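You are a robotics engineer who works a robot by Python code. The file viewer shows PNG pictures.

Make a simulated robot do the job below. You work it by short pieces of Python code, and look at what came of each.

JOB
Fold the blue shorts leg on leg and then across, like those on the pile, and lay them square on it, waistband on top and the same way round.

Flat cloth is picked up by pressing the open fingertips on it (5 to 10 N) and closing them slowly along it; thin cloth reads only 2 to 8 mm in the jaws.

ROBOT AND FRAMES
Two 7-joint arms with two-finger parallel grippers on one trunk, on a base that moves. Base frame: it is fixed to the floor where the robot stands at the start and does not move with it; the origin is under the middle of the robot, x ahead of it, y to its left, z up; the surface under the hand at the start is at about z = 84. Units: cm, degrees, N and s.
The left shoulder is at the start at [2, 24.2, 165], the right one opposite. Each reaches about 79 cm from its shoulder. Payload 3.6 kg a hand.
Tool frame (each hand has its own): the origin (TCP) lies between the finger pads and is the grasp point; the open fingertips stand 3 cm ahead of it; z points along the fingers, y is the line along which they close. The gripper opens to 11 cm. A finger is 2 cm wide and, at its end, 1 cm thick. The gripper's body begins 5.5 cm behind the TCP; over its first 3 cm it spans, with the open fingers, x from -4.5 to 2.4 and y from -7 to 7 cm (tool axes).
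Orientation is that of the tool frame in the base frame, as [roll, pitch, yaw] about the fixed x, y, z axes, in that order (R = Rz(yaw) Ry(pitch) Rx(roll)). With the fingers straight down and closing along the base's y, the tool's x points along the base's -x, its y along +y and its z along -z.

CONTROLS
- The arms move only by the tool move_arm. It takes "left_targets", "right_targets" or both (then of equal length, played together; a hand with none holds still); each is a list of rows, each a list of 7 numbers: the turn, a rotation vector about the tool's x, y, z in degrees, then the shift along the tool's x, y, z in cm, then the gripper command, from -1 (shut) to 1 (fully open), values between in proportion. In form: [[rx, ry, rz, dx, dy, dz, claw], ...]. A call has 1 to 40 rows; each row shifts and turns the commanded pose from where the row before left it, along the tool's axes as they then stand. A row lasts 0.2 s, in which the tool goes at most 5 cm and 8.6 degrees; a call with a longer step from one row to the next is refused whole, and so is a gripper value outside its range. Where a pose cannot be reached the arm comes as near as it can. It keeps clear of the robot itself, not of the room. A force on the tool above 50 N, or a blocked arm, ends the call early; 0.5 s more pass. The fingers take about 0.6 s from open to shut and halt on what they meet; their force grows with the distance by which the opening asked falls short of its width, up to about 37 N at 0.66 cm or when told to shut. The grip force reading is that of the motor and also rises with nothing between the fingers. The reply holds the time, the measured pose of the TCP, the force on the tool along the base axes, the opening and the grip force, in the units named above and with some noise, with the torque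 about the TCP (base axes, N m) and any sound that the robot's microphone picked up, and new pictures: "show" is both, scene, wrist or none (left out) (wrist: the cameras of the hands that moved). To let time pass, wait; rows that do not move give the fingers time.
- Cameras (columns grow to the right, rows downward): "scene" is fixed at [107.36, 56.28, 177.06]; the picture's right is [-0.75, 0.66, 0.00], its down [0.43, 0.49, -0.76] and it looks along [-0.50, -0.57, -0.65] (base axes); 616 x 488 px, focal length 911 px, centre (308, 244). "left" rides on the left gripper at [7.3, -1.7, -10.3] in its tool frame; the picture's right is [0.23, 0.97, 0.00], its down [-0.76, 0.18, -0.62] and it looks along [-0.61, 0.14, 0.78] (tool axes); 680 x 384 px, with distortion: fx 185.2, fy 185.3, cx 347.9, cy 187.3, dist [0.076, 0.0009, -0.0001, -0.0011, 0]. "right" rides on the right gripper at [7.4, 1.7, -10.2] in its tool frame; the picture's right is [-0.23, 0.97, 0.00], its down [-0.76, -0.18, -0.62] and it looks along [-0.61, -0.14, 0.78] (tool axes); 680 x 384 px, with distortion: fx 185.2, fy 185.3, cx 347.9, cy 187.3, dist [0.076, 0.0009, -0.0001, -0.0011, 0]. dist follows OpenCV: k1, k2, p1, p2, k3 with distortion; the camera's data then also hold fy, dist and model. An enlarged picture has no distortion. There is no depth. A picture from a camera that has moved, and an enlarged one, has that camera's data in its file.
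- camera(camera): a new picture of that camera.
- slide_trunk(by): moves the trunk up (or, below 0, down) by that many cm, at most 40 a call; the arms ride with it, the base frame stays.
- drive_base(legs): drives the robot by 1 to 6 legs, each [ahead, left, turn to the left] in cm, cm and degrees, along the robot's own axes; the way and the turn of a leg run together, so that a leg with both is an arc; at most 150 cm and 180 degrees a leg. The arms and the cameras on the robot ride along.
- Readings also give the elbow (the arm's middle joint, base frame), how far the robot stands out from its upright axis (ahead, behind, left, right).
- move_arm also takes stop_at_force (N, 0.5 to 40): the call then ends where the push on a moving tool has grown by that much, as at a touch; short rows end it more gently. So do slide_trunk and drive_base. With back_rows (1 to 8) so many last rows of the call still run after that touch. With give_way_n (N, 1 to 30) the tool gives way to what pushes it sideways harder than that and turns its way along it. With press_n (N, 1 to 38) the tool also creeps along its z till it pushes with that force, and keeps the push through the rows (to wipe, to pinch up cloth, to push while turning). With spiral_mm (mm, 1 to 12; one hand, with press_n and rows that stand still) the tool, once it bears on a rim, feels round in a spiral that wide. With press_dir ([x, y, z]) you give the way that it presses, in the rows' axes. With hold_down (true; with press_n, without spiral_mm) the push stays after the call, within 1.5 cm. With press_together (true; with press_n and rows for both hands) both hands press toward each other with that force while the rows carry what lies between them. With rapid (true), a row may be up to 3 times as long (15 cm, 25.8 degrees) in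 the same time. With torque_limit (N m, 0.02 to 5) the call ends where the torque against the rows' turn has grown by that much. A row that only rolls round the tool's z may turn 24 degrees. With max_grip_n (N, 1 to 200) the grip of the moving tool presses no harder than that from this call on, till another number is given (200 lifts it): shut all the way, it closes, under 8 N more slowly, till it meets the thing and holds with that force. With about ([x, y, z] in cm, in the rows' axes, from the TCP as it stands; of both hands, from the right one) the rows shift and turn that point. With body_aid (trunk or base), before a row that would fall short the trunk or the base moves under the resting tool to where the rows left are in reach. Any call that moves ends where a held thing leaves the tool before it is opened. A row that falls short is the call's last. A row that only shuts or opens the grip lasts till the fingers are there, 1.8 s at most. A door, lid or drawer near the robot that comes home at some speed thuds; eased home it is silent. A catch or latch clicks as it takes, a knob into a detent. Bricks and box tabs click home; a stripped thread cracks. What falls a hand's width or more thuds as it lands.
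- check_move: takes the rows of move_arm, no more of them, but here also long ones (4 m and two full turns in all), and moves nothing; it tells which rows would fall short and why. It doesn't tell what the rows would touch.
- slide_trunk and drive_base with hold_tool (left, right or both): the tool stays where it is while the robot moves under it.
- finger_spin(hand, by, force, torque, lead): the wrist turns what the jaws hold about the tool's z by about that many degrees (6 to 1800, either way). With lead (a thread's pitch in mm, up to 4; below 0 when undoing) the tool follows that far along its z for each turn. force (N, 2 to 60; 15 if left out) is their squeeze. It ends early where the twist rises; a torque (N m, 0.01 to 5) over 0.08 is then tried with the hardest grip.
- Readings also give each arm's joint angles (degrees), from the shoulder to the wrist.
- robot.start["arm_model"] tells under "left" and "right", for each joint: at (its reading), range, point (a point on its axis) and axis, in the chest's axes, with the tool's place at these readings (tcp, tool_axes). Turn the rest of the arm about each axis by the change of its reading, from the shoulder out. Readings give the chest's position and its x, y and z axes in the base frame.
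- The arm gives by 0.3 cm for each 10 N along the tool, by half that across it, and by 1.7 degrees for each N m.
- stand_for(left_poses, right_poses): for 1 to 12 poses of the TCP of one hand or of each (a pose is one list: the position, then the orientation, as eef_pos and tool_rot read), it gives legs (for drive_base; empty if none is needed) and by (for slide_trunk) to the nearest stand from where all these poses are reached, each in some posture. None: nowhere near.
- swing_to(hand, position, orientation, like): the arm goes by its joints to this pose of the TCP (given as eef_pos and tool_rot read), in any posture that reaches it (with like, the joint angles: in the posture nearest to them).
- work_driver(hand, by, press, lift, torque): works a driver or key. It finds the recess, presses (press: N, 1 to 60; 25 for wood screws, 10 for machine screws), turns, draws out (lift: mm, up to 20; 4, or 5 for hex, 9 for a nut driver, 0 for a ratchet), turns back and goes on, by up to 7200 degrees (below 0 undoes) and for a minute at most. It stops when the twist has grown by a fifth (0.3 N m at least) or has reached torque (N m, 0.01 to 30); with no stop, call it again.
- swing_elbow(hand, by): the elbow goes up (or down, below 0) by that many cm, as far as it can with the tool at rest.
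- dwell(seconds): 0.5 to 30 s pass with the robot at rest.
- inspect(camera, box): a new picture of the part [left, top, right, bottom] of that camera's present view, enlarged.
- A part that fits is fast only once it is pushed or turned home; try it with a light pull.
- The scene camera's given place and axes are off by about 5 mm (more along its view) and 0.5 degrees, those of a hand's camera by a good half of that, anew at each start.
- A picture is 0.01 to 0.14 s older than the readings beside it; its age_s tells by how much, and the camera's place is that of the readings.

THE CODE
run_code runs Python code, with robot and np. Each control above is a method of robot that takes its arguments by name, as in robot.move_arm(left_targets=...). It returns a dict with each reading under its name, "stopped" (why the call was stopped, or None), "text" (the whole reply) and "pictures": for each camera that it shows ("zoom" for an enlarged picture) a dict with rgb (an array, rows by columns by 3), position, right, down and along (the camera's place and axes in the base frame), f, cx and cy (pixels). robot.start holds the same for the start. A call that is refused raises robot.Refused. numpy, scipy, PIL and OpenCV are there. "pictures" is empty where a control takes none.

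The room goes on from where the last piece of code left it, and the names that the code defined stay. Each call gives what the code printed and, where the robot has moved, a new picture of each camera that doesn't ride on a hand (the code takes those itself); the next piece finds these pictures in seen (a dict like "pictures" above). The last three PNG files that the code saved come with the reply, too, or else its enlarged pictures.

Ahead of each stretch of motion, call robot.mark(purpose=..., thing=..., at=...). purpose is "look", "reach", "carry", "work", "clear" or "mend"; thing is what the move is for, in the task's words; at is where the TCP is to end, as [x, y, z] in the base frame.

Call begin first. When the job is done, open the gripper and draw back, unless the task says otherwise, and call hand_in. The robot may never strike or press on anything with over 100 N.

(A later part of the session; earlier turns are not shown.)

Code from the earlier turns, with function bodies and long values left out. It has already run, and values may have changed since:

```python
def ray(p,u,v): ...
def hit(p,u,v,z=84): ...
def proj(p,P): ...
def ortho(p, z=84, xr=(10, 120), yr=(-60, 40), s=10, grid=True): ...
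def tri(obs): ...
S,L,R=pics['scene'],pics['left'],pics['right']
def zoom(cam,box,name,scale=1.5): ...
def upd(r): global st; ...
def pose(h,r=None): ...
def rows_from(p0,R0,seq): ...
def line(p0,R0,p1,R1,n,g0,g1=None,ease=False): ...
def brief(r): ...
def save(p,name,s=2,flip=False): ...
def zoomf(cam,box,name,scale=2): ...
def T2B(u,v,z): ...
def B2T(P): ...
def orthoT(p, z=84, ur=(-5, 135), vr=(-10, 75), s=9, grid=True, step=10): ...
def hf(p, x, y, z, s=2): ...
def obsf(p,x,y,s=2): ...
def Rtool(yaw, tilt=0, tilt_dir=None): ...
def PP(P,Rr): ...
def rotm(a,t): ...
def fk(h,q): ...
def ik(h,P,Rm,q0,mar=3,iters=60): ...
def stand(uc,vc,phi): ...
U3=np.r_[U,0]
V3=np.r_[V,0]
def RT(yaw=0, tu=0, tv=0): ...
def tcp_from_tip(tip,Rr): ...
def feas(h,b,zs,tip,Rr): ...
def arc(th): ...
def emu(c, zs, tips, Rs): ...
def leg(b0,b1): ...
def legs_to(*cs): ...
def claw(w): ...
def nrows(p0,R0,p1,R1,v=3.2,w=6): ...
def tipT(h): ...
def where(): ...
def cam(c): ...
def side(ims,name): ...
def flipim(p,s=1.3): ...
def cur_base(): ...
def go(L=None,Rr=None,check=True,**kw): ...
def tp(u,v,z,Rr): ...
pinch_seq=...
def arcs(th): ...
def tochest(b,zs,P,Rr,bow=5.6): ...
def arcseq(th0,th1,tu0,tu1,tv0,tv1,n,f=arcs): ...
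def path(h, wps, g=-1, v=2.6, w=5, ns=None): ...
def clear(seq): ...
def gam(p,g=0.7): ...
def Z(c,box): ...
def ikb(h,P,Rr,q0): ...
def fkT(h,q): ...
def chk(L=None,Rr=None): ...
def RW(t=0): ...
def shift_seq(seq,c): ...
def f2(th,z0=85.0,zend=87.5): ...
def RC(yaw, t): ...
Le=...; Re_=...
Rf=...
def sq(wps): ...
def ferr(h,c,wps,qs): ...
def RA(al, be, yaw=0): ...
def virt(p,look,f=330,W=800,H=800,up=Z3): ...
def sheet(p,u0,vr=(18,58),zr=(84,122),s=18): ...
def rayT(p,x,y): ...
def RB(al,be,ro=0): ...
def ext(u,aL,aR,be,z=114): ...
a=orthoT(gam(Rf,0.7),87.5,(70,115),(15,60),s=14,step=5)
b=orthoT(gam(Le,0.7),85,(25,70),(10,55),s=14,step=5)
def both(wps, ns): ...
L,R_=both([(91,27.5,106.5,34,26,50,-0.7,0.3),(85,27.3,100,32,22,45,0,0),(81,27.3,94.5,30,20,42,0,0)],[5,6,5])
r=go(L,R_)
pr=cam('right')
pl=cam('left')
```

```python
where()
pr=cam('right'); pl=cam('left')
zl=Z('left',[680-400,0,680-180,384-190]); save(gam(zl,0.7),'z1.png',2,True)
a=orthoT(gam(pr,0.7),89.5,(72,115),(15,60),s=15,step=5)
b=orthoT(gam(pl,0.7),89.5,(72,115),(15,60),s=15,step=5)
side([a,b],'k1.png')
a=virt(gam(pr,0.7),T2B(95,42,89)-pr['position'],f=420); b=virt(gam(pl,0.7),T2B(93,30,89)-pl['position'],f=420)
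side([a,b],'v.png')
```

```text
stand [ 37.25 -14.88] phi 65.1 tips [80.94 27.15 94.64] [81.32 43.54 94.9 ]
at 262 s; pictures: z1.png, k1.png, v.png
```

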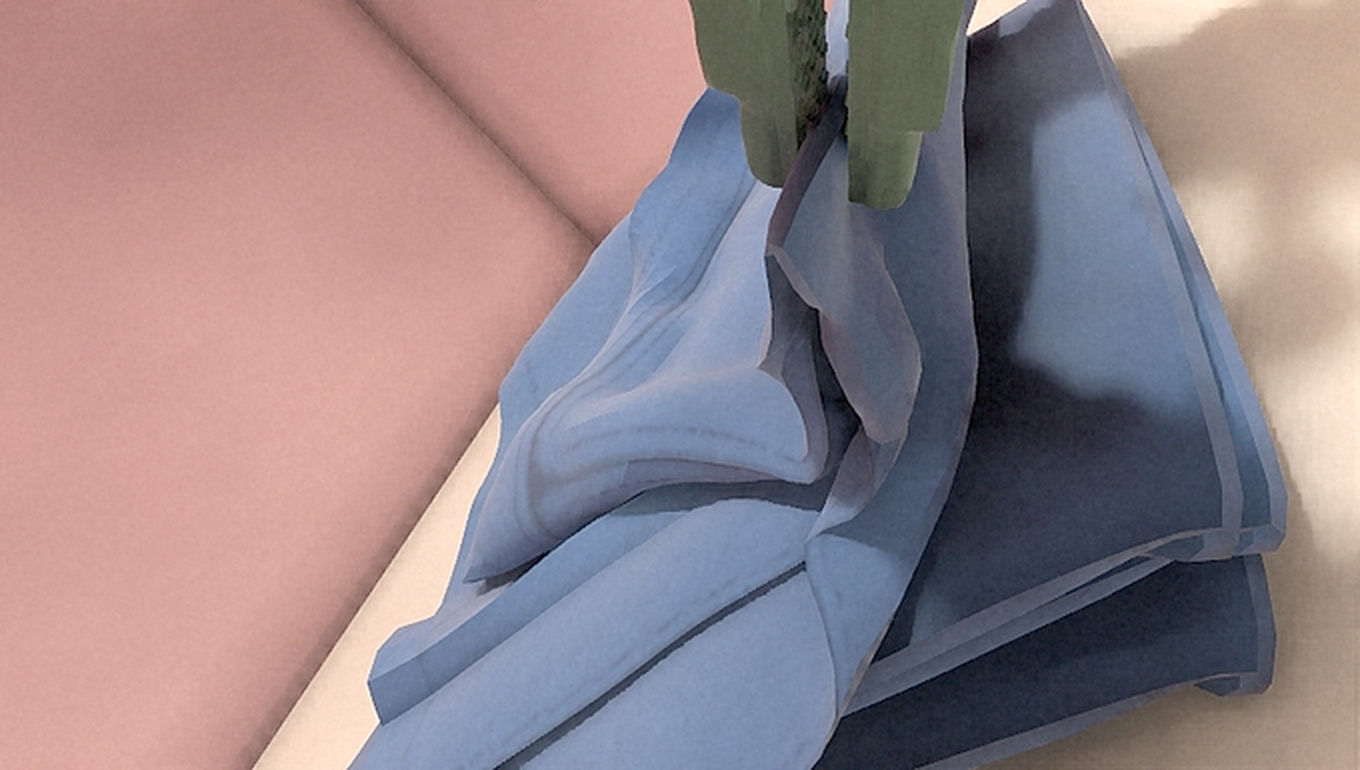

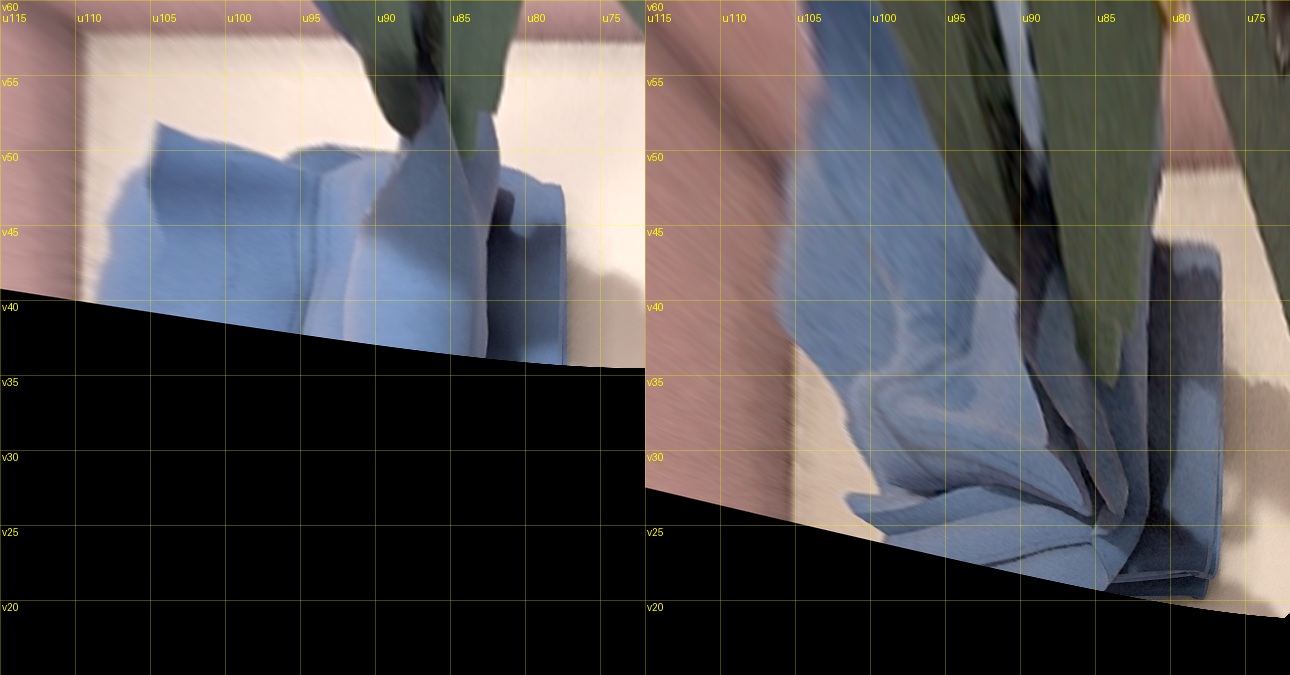

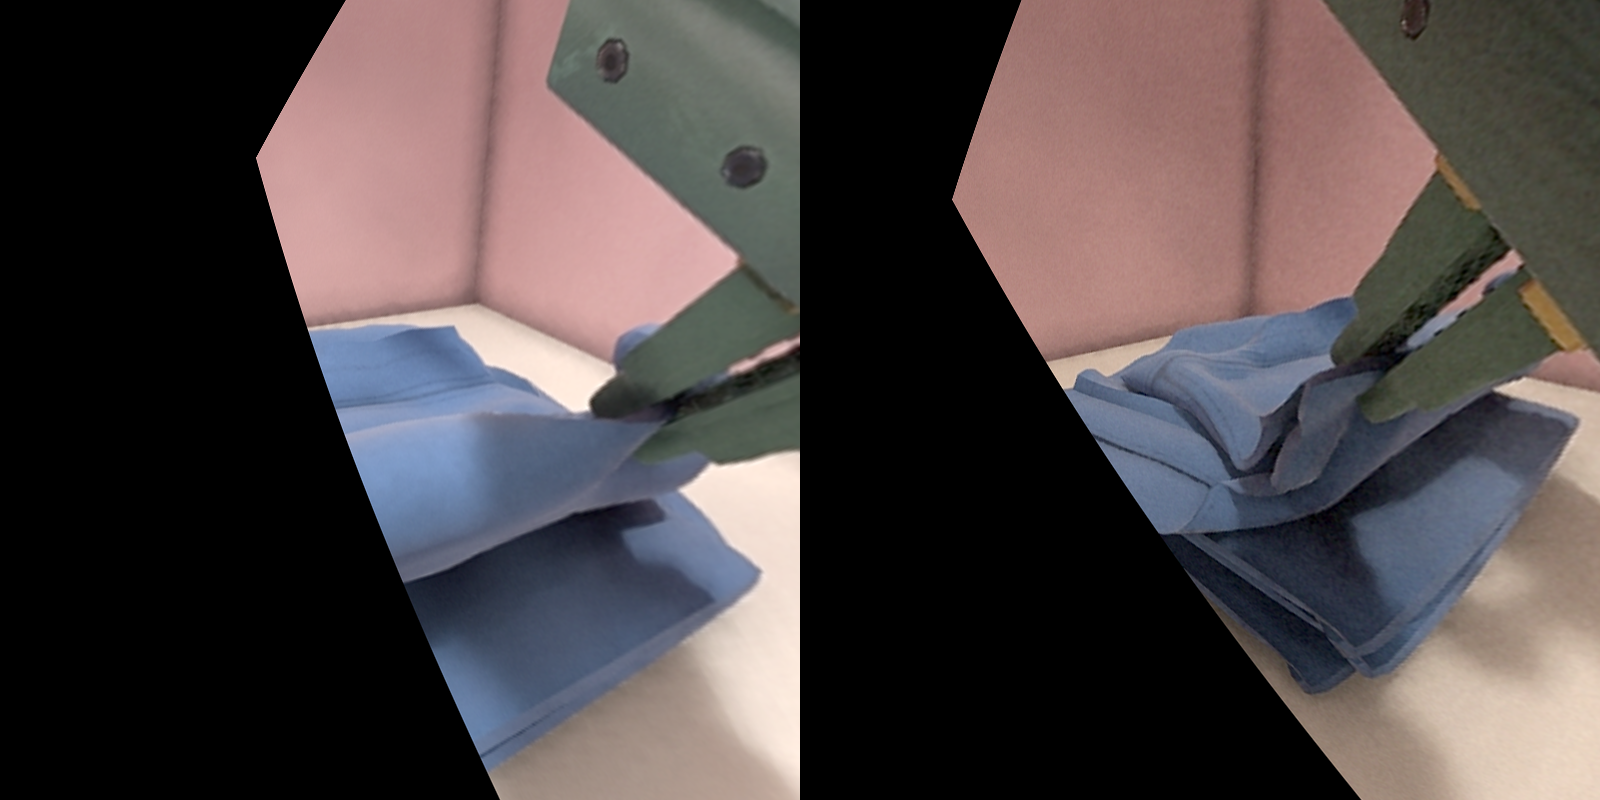

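```python
robot.mark(purpose='carry',thing='blue shorts',at=list(map(float,tp(78.5,27.3,89.8,RB(30,45,5)))))
L,R_=both([(78.5,27.2,89.9,30,14,45,0,0)],[5])
print(clear(L),clear(R_))
r=go(L,R_); where(); print(r['left_contact_force'],r['right_contact_force'])
pl=cam('left'); save(gam(pl,0.6),'l0.png',2,True)
pr=cam('right'); save(gam(pr,0.7),'r0.png',2,True)
```

```text
89.3 90.9
stopped None
stand [ 37.25 -14.89] phi 65.1 tips [78.42 27.2  90.01] [78.82 43.08 90.3 ]
[-2.5, 1.6, 3.1] [1.3, 0.2, 2.6]
at 264 s; pictures: scene, l0.png, r0.png
```

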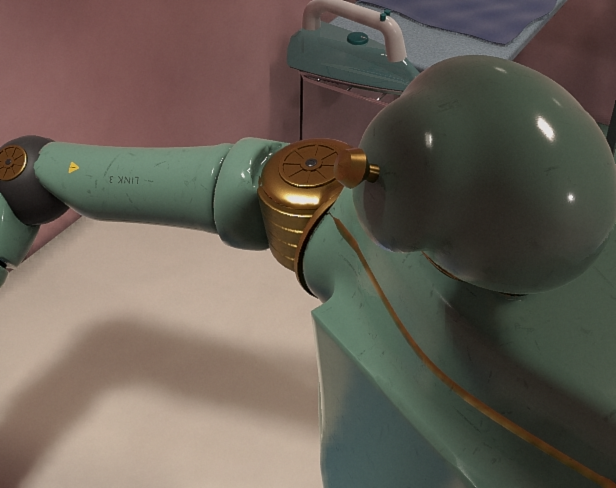

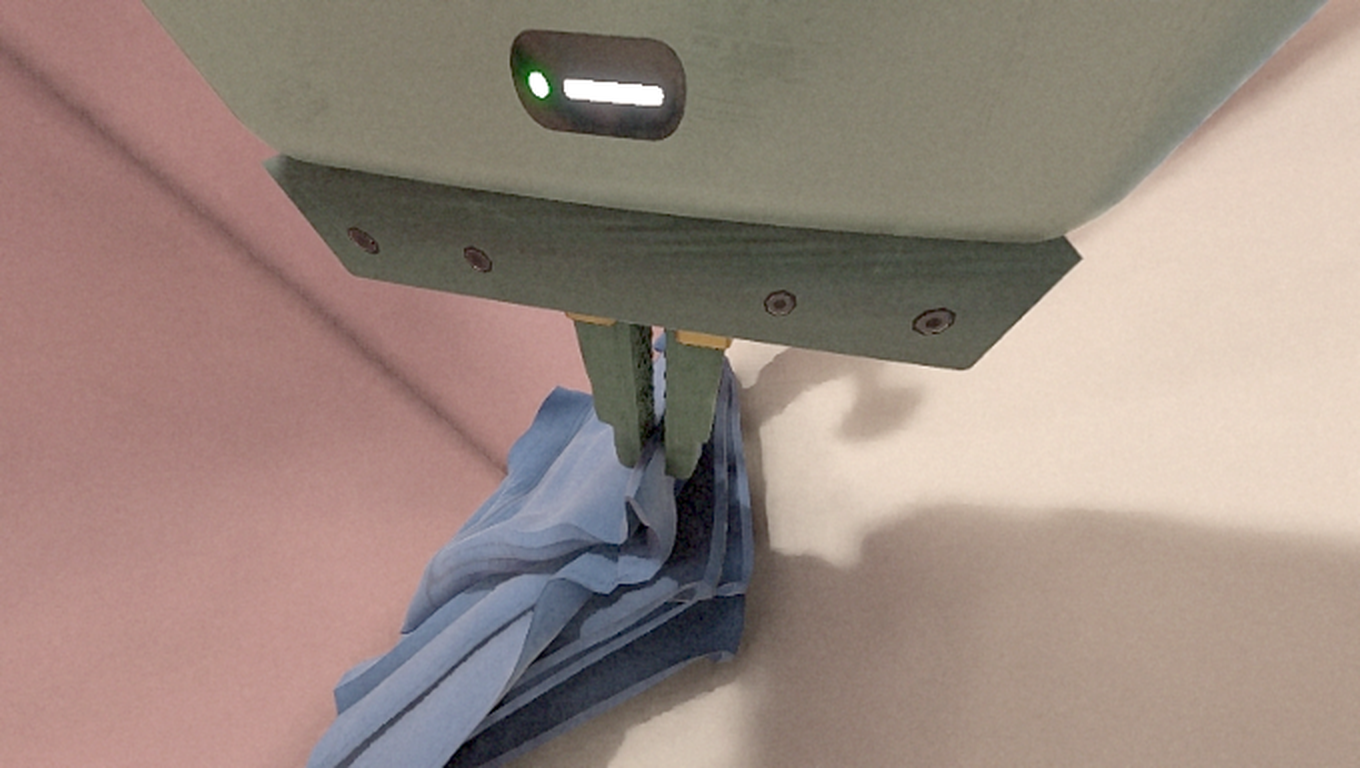

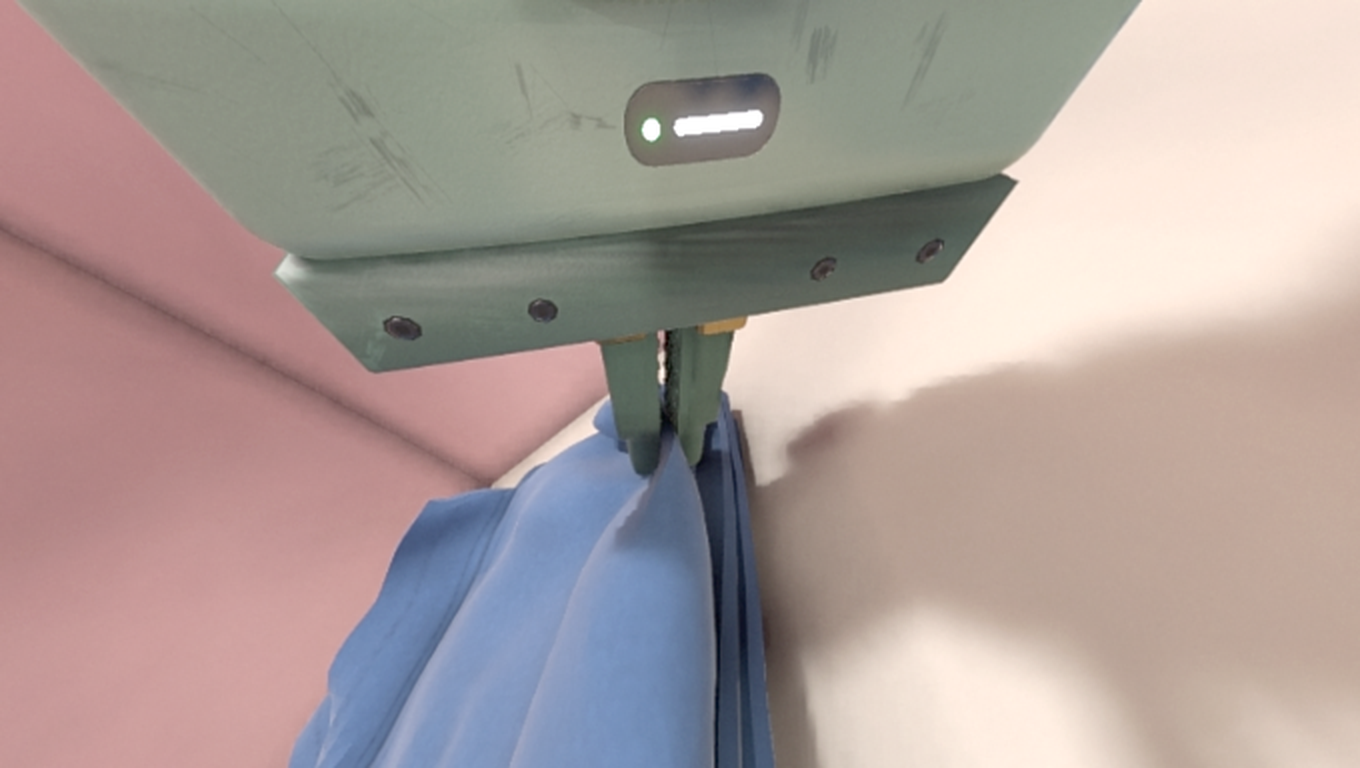

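```python
robot.mark(purpose='clear',thing='blue shorts',at=list(map(float,tp(73,42,96,RB(14,42,-10)))))
p,Q=pose('right'); t0=np.array(tipT('right'))
d=Q.apply([0,0,1.]); dT=np.array([d@U3,d@V3,d[2]])
seq=path('right',[(tuple(t0),Q,claw(3.0)),(tuple(t0-dT*5+[0,0,0.3]),Q,claw(3.4))],g=-1,ns=[3,3])
r=go(None,seq)
robot.mark(purpose='look',thing='blue shorts',at=list(map(float,tp(89,30,110,RA(0,12)))))
seq=path('right',[((78,38,103),RB(8,30,-5),claw(7)),((89,29,110),RA(0,12),1)],g=claw(3.4),v=3,w=6)
r=go(None,seq); where()
pr=cam('right'); save(gam(pr,0.7),'r0.png',2,True)
a=orthoT(gam(pr,0.7),89.5,(70,112),(15,58),s=20,step=5); a.save('o.png')
pl=cam('left'); save(gam(pl,0.6),'l0.png',2,True)
```

```text
stopped None
stopped None
stand [ 37.23 -14.86] phi 65.1 tips [78.41 27.21 90.04] [ 88.9   28.98 109.95]
at 278 s; pictures: scene, r0.png, o.png, l0.png
```

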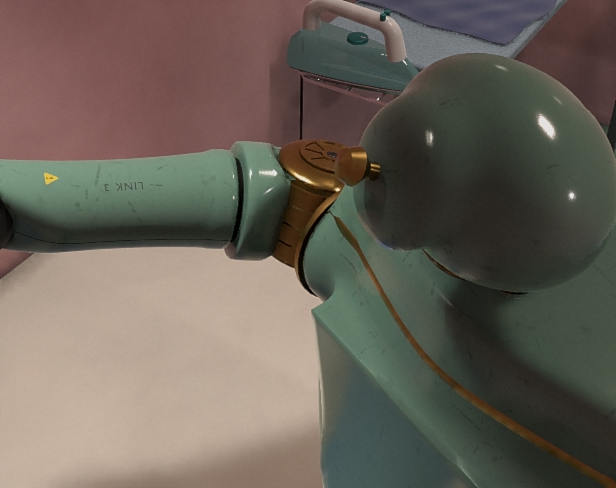

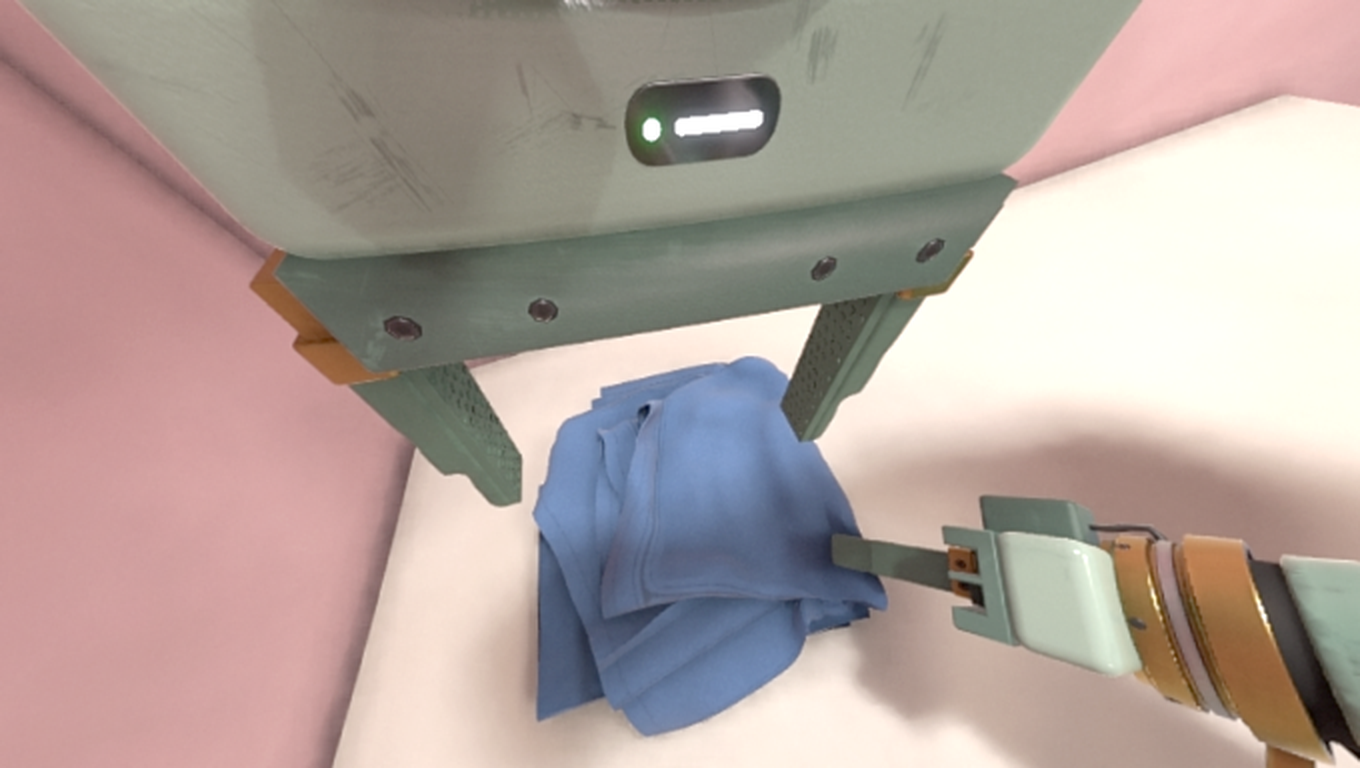

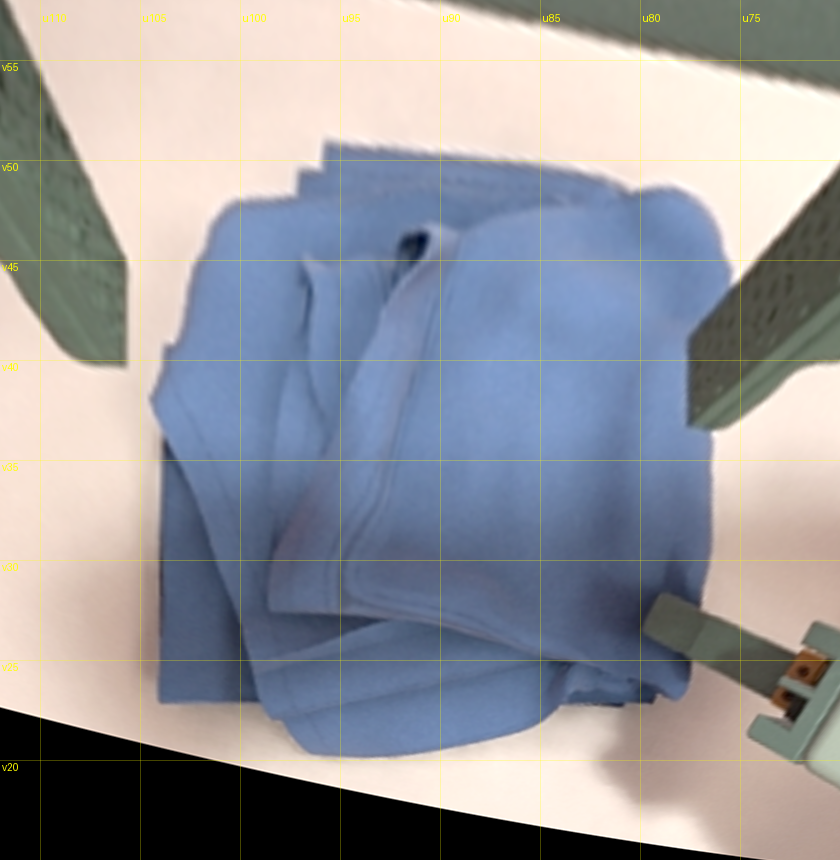

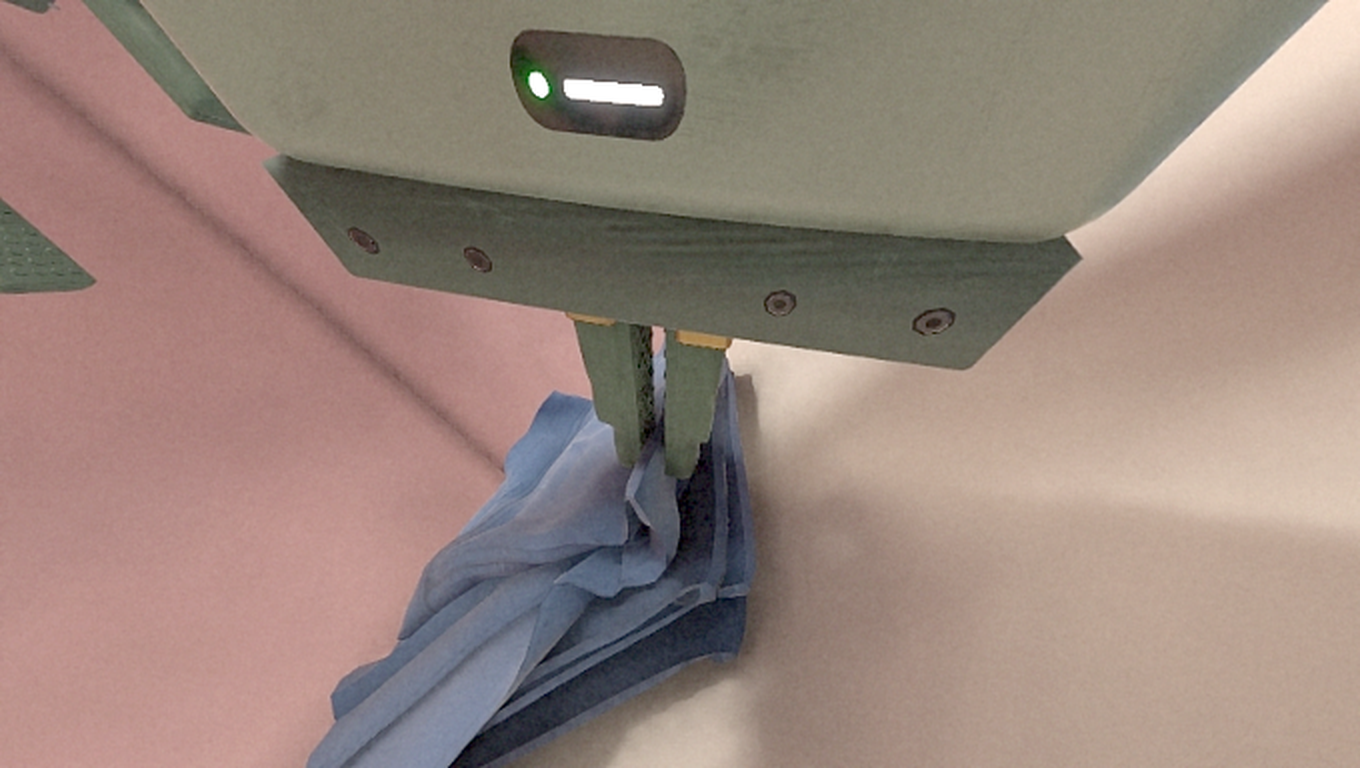

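```python
zr=Z('right',[680-460,384-378,680-250,384-168]); save(gam(zr,0.8),'z0.png',2,True)
a=orthoT(gam(zr,0.8),90,(72,108),(17,54),s=30,step=5); a.save('o.png')
```

```text
at 278 s; pictures: z0.png, o.png
```

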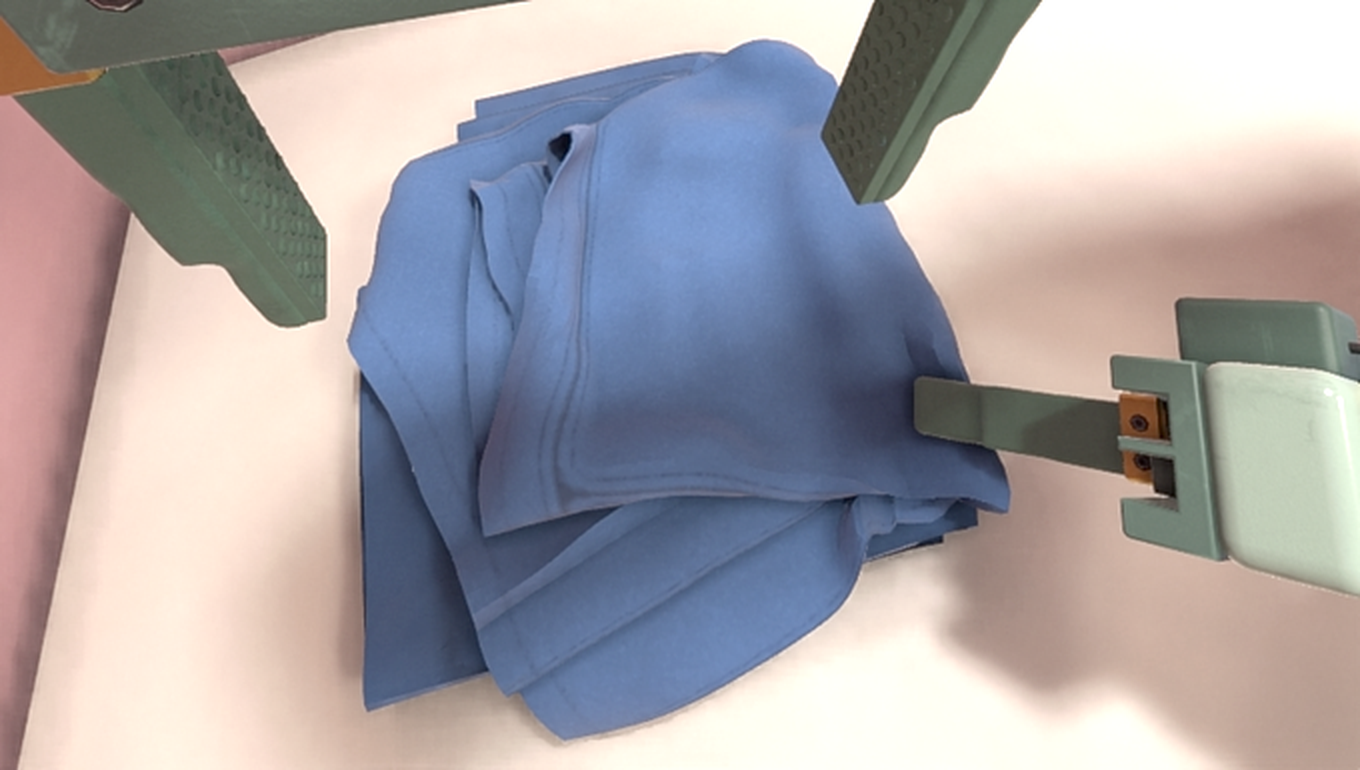

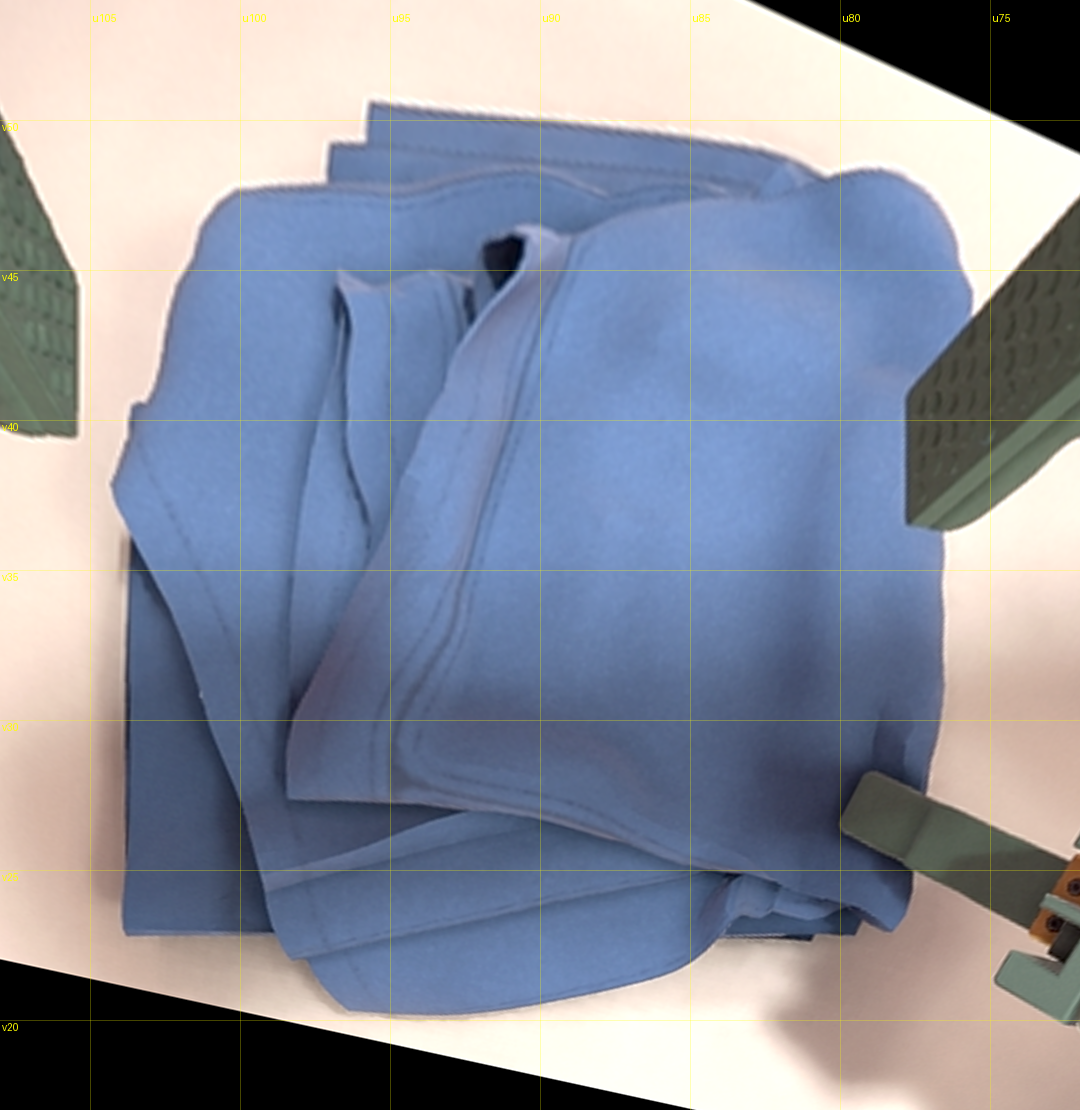

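```python
RG=RA(15,15)
robot.mark(purpose='mend',thing='blue shorts',at=list(map(float,tp(80,44.5,89.3,RG))))
seq=path('right',[((79,42,100),RA(12,15),claw(7)),((77.2,44.5,93),RG,claw(6))],g=1,v=2.8)
r=go(None,seq); where()
pr=cam('right'); save(gam(pr,0.7),'r0.png',2,True)
P,e=tri([obsf(zr,767,40),obsf(zr,767,40)]) if False else (None,None)
a=orthoT(gam(pr,0.7),89.3,(70,100),(32,54),s=30,step=2); a.save('o.png')
```

```text
stopped None
stand [ 37.27 -14.9 ] phi 65.1 tips [78.45 27.17 90.05] [77.32 44.6  93.06]
at 281 s; pictures: scene, r0.png, o.png
```

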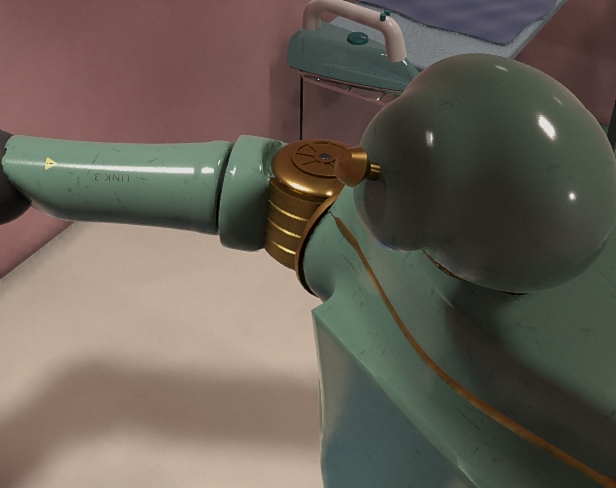

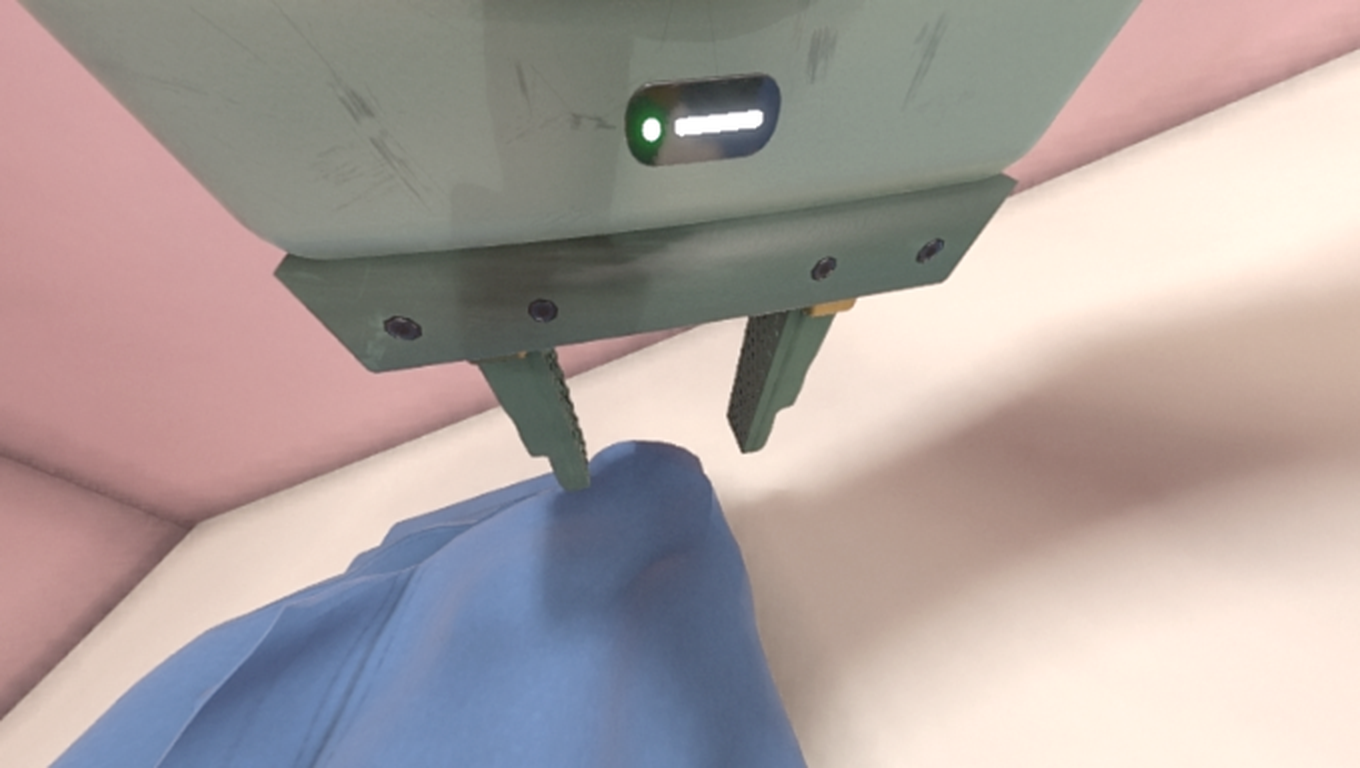

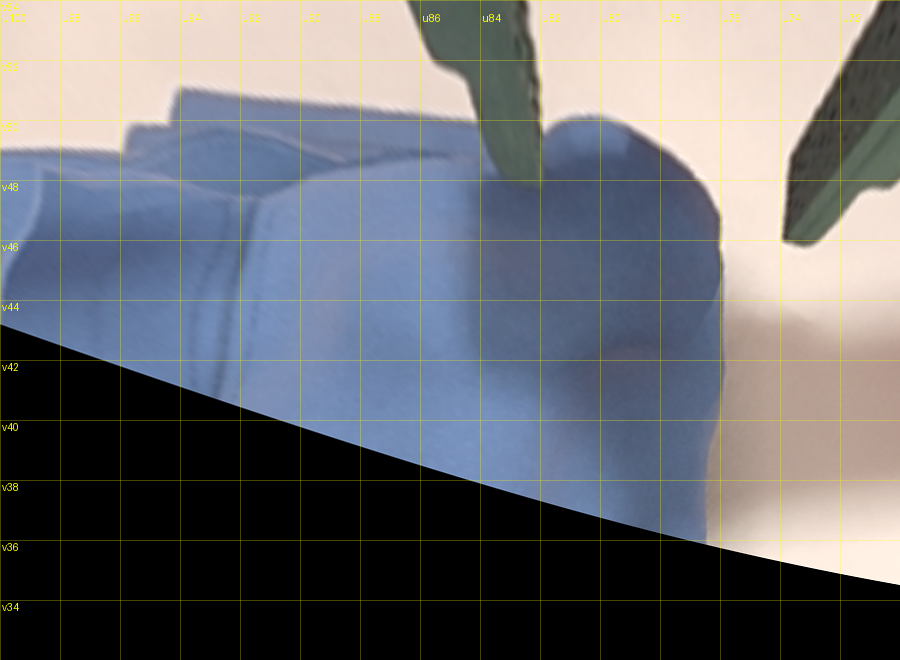

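```python
seq=path('right',[((77.3,44.3,89.0),RG,claw(6))],g=claw(6),v=1.4)
r=go(None,seq); print(tipT('right'),r['right_contact_force'])
yv=RG.apply([0,1.,0])
seq=pinch_seq('right',6,yv*2.55,nwait=4,nclose=10,nend=5)
r=go(None,seq,press_n=5,press_dir=list(map(float,RG.inv().apply([0,0,-1]))))
where(); brief(r)
pr=cam('right'); save(gam(pr,0.7),'r0.png',2,True)
pl=cam('left'); save(gam(pl,0.6),'l0.png',2,True)
```

```text
stopped None
[77.3  44.35 88.96] [0.5, -0.2, 1.1]
stopped None
stand [ 37.25 -14.9 ] phi 65.1 tips [78.42 27.18 90.05] [79.66 44.3  88.1 ]
t 285.6 stopped None
left [110.23, 4.69, 91.9] [130.1, 16.9, 80.9] F [-2.0, 0.9, 2.2] gap 0.7 gf 24.6 elb [92.3, 38.01, 111.7] q [68.3, -21.5, -99.5, 52.2, 34.7, -71.8, 37.2]
right [117.5, -11.77, 90.9] [164.8, 14.5, 102.6] F [-1.5, -0.7, 3.0] gap 0.63 gf 8.3 elb [86.3, -12.81, 121.9] q [92.0, 37.4, -118.3, 64.4, 96.3, -56.6, 118.6]
base [60.9, 32.73, -8.4] chest [64.47, 31.98, 125.1] [0.9844, -0.1472, -0.096] [-36.5, 39.9] [66.0, 31.0, 31.0, 48.0]
at 286 s; pictures: scene, r0.png, l0.png
```

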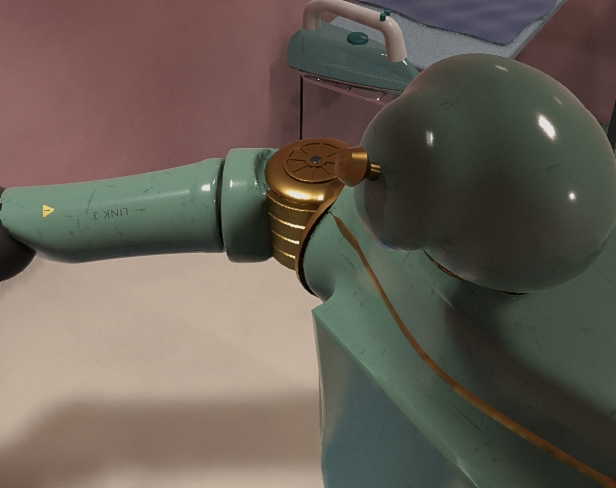

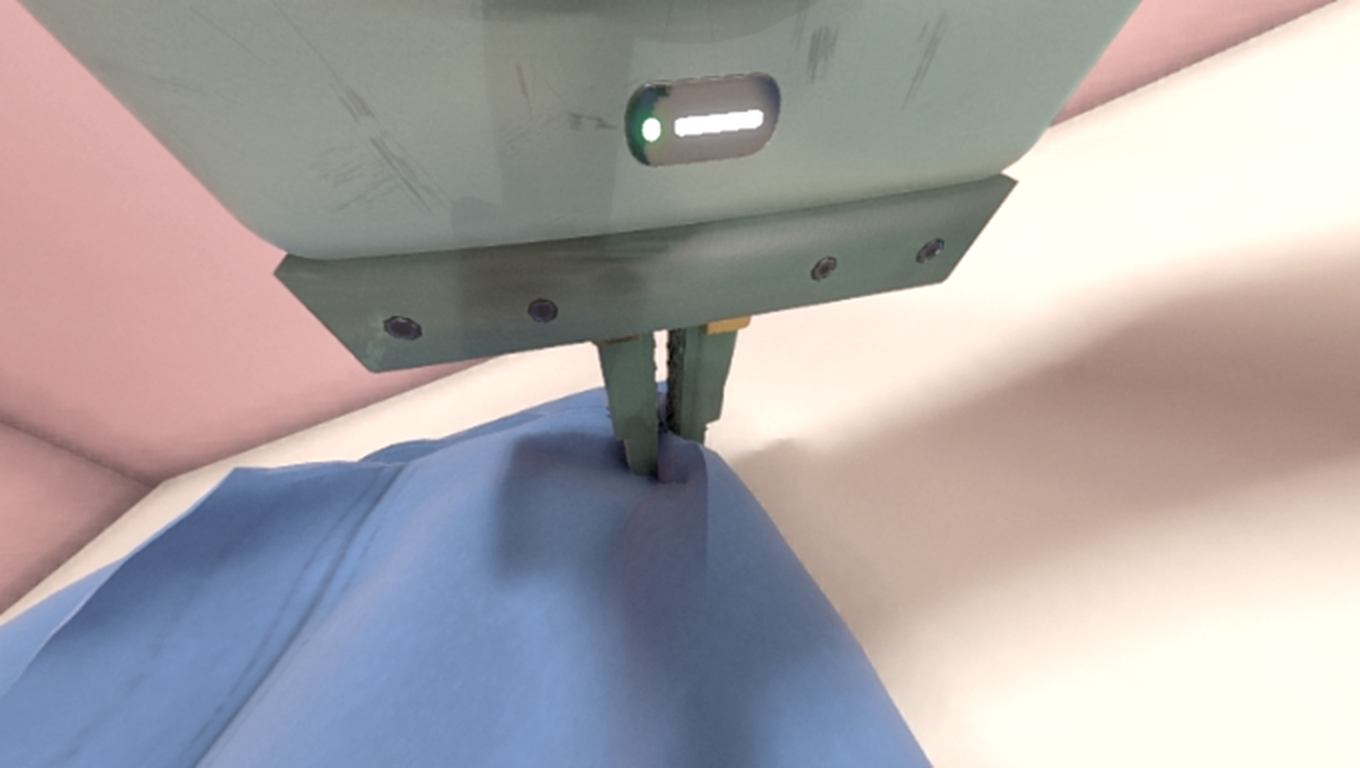

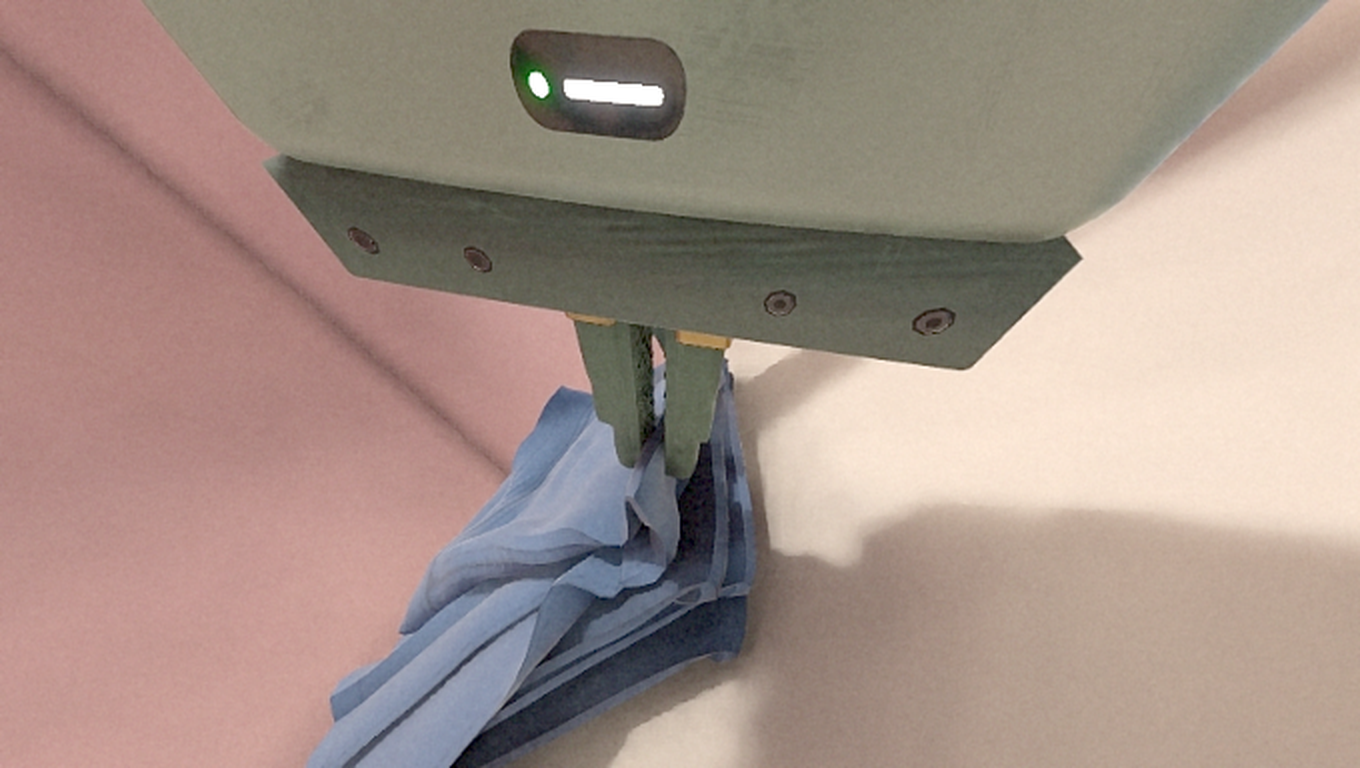

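```python
def two(wl,wr,ns): return path('left',wl,g=-1,ns=ns),path('right',wr,g=-1,ns=ns)
ns=[2,4,6,6,4]
pL,QL=pose('left'); pR,QR=pose('right')
wl=[(tuple(tipT('left')),QL),((77,27.2,97),RB(29,42,3)),((66,26,99),RB(28,35,0)),((54,24.5,93),RB(28,25,0)),((48.5,24,86.3),RB(28,18,0))]
wr=[(tuple(np.array(tipT('right'))+[0,0,0.6]),QR),((78,44.0,97),RA(15,25)),((66.8,42.8,99.3),RA(15,30)),((54.8,41.3,93.3),RA(15,28)),((49.3,40.8,86.4),RA(15,28))]
L,R_=two(wl,wr,ns); print(clear(L),clear(R_),chk(L,R_)[:600])
```

```text
89.5 89.8 left hand would fall short: row 12, 13, 14, 15, 16, 17, 18, 19, 21 (row 12: joint 2 at its end (1 is at the shoulder); short by 1.4 cm and 1.0 degrees; no clear posture reaches the last pose from here; it does with the base -7.1 cm ahead and -7.1 to the left; it does with the tool turned by [-22.0, 13.0, -16.0] degrees about the base axes; with body_aid the robot looks for a place from which the rows are in reach)
at 286 s; pictures: scene
```

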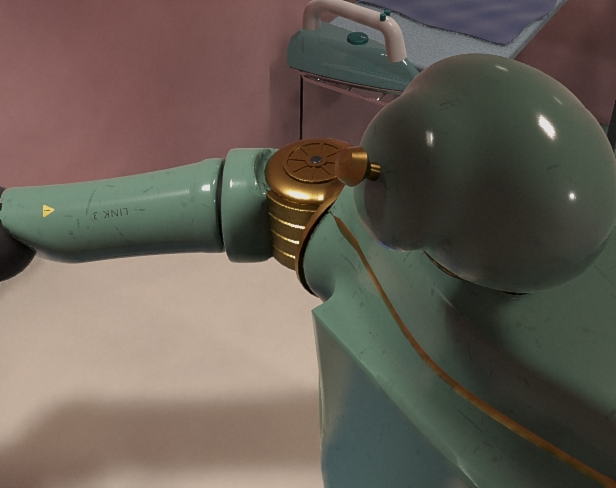

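```python
for (ue,ve,aL,bL) in ((48.5,19,28,0),(48.5,17,28,5),(48.5,20,32,-3),(49.5,18,30,8),(48.5,15,28,10)):
    wl=[(tuple(tipT('left')),QL),((77,27.0,97),RB(29,36,3)),((66,ve+4.5,99),RB(aL,bL+16,0)),((54,ve+1,93),RB(aL,bL+4,0)),((ue,ve,86.3),RB(aL,bL,0))]
    wr=[(tuple(np.array(tipT('right'))+[0,0,0.6]),QR),((78,43.8,97),RA(15,25)),((66.8,ve+4.5+16.8,99.3),RA(15,30)),((54.8,ve+1+16.8,93.3),RA(15,28)),((ue+0.8,ve+16.8,86.4),RA(15,28))]
    L,R_=two(wl,wr,ns); print((ue,ve,aL,bL),clear(L),clear(R_),chk(L,R_)[:260])
```

```text
(48.5, 19, 28, 0) 89.5 89.8 every row is in reach
(48.5, 17, 28, 5) 89.5 89.8 every row is in reach
(48.5, 20, 32, -3) 89.5 89.8 every row is in reach
(49.5, 18, 30, 8) 89.5 89.8 every row is in reach
(48.5, 15, 28, 10) 89.5 89.8 left hand would fall short: row 20, 21, 22 (row 20: the arm would meet the robot's body; short by 1.9 cm and 1.0 degrees; the last pose is in reach with the trunk moved by 5.0 cm; with body_aid the robot looks for a place from which the rows are in reach)
at 286 s; pictures: scene
```

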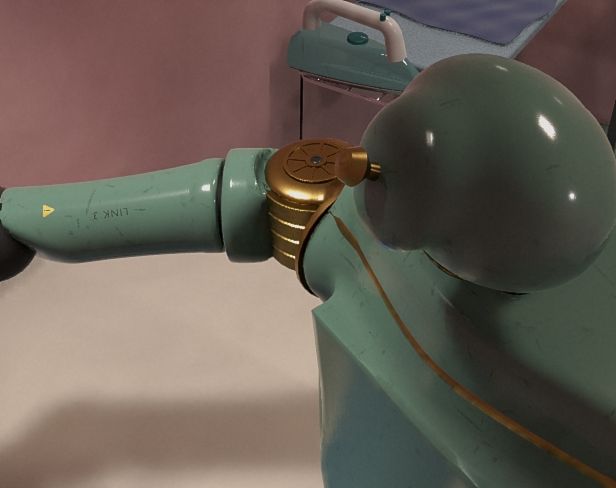

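```python
robot.mark(purpose='mend',thing='blue shorts',at=list(map(float,tp(49.5,19,86.3,RB(28,2,0)))))
ns=[2,4,6,7,4]
wl=[(tuple(tipT('left')),QL),((77,27.0,97),RB(29,36,3)),((66,24,99),RB(28,18,0)),((55,20.3,93),RB(28,6,0)),((49.5,19,86.3),RB(28,2,0))]
wr=[(tuple(np.array(tipT('right'))+[0,0,0.6]),QR),((77.5,43.8,97),RA(15,25)),((64.5,40.7,99.3),RA(15,30)),((51.8,36.8,93.3),RA(15,30,8)),((45.8,35.3,86.4),RA(15,30,10))]
L,R_=two(wl,wr,ns)
r=go(L,R_); where(); brief(r)
pr=cam('right'); save(gam(pr,0.7),'r0.png',2,True)
pl=cam('left'); save(gam(pl,0.6),'l0.png',2,True)
```

```text
stopped None
stand [ 37.27 -14.9 ] phi 65.1 tips [49.56 18.98 86.26] [45.87 35.31 86.25]
t 290.7 stopped None
left [81.9, 4.82, 88.9] [177.4, 28.2, 105.2] F [-1.0, 0.2, 5.4] gap 0.7 gf 24.2 elb [88.32, 40.51, 104.51] q [51.0, -17.6, -96.2, 87.7, 54.2, -90.6, 67.9]
right [81.81, -13.15, 88.75] [148.9, 13.4, 108.6] F [1.0, 0.5, 1.0] gap 0.55 gf 5.4 elb [51.91, -21.51, 124.2] q [84.8, 105.4, -132.6, 131.3, 18.7, -32.1, 138.9]
base [60.91, 32.73, -8.4] chest [64.5, 32.0, 125.13] [0.9844, -0.1471, -0.0961] [-36.5, 39.9] [33.0, 31.0, 31.0, 62.0]
at 291 s; pictures: scene, r0.png, l0.png
```

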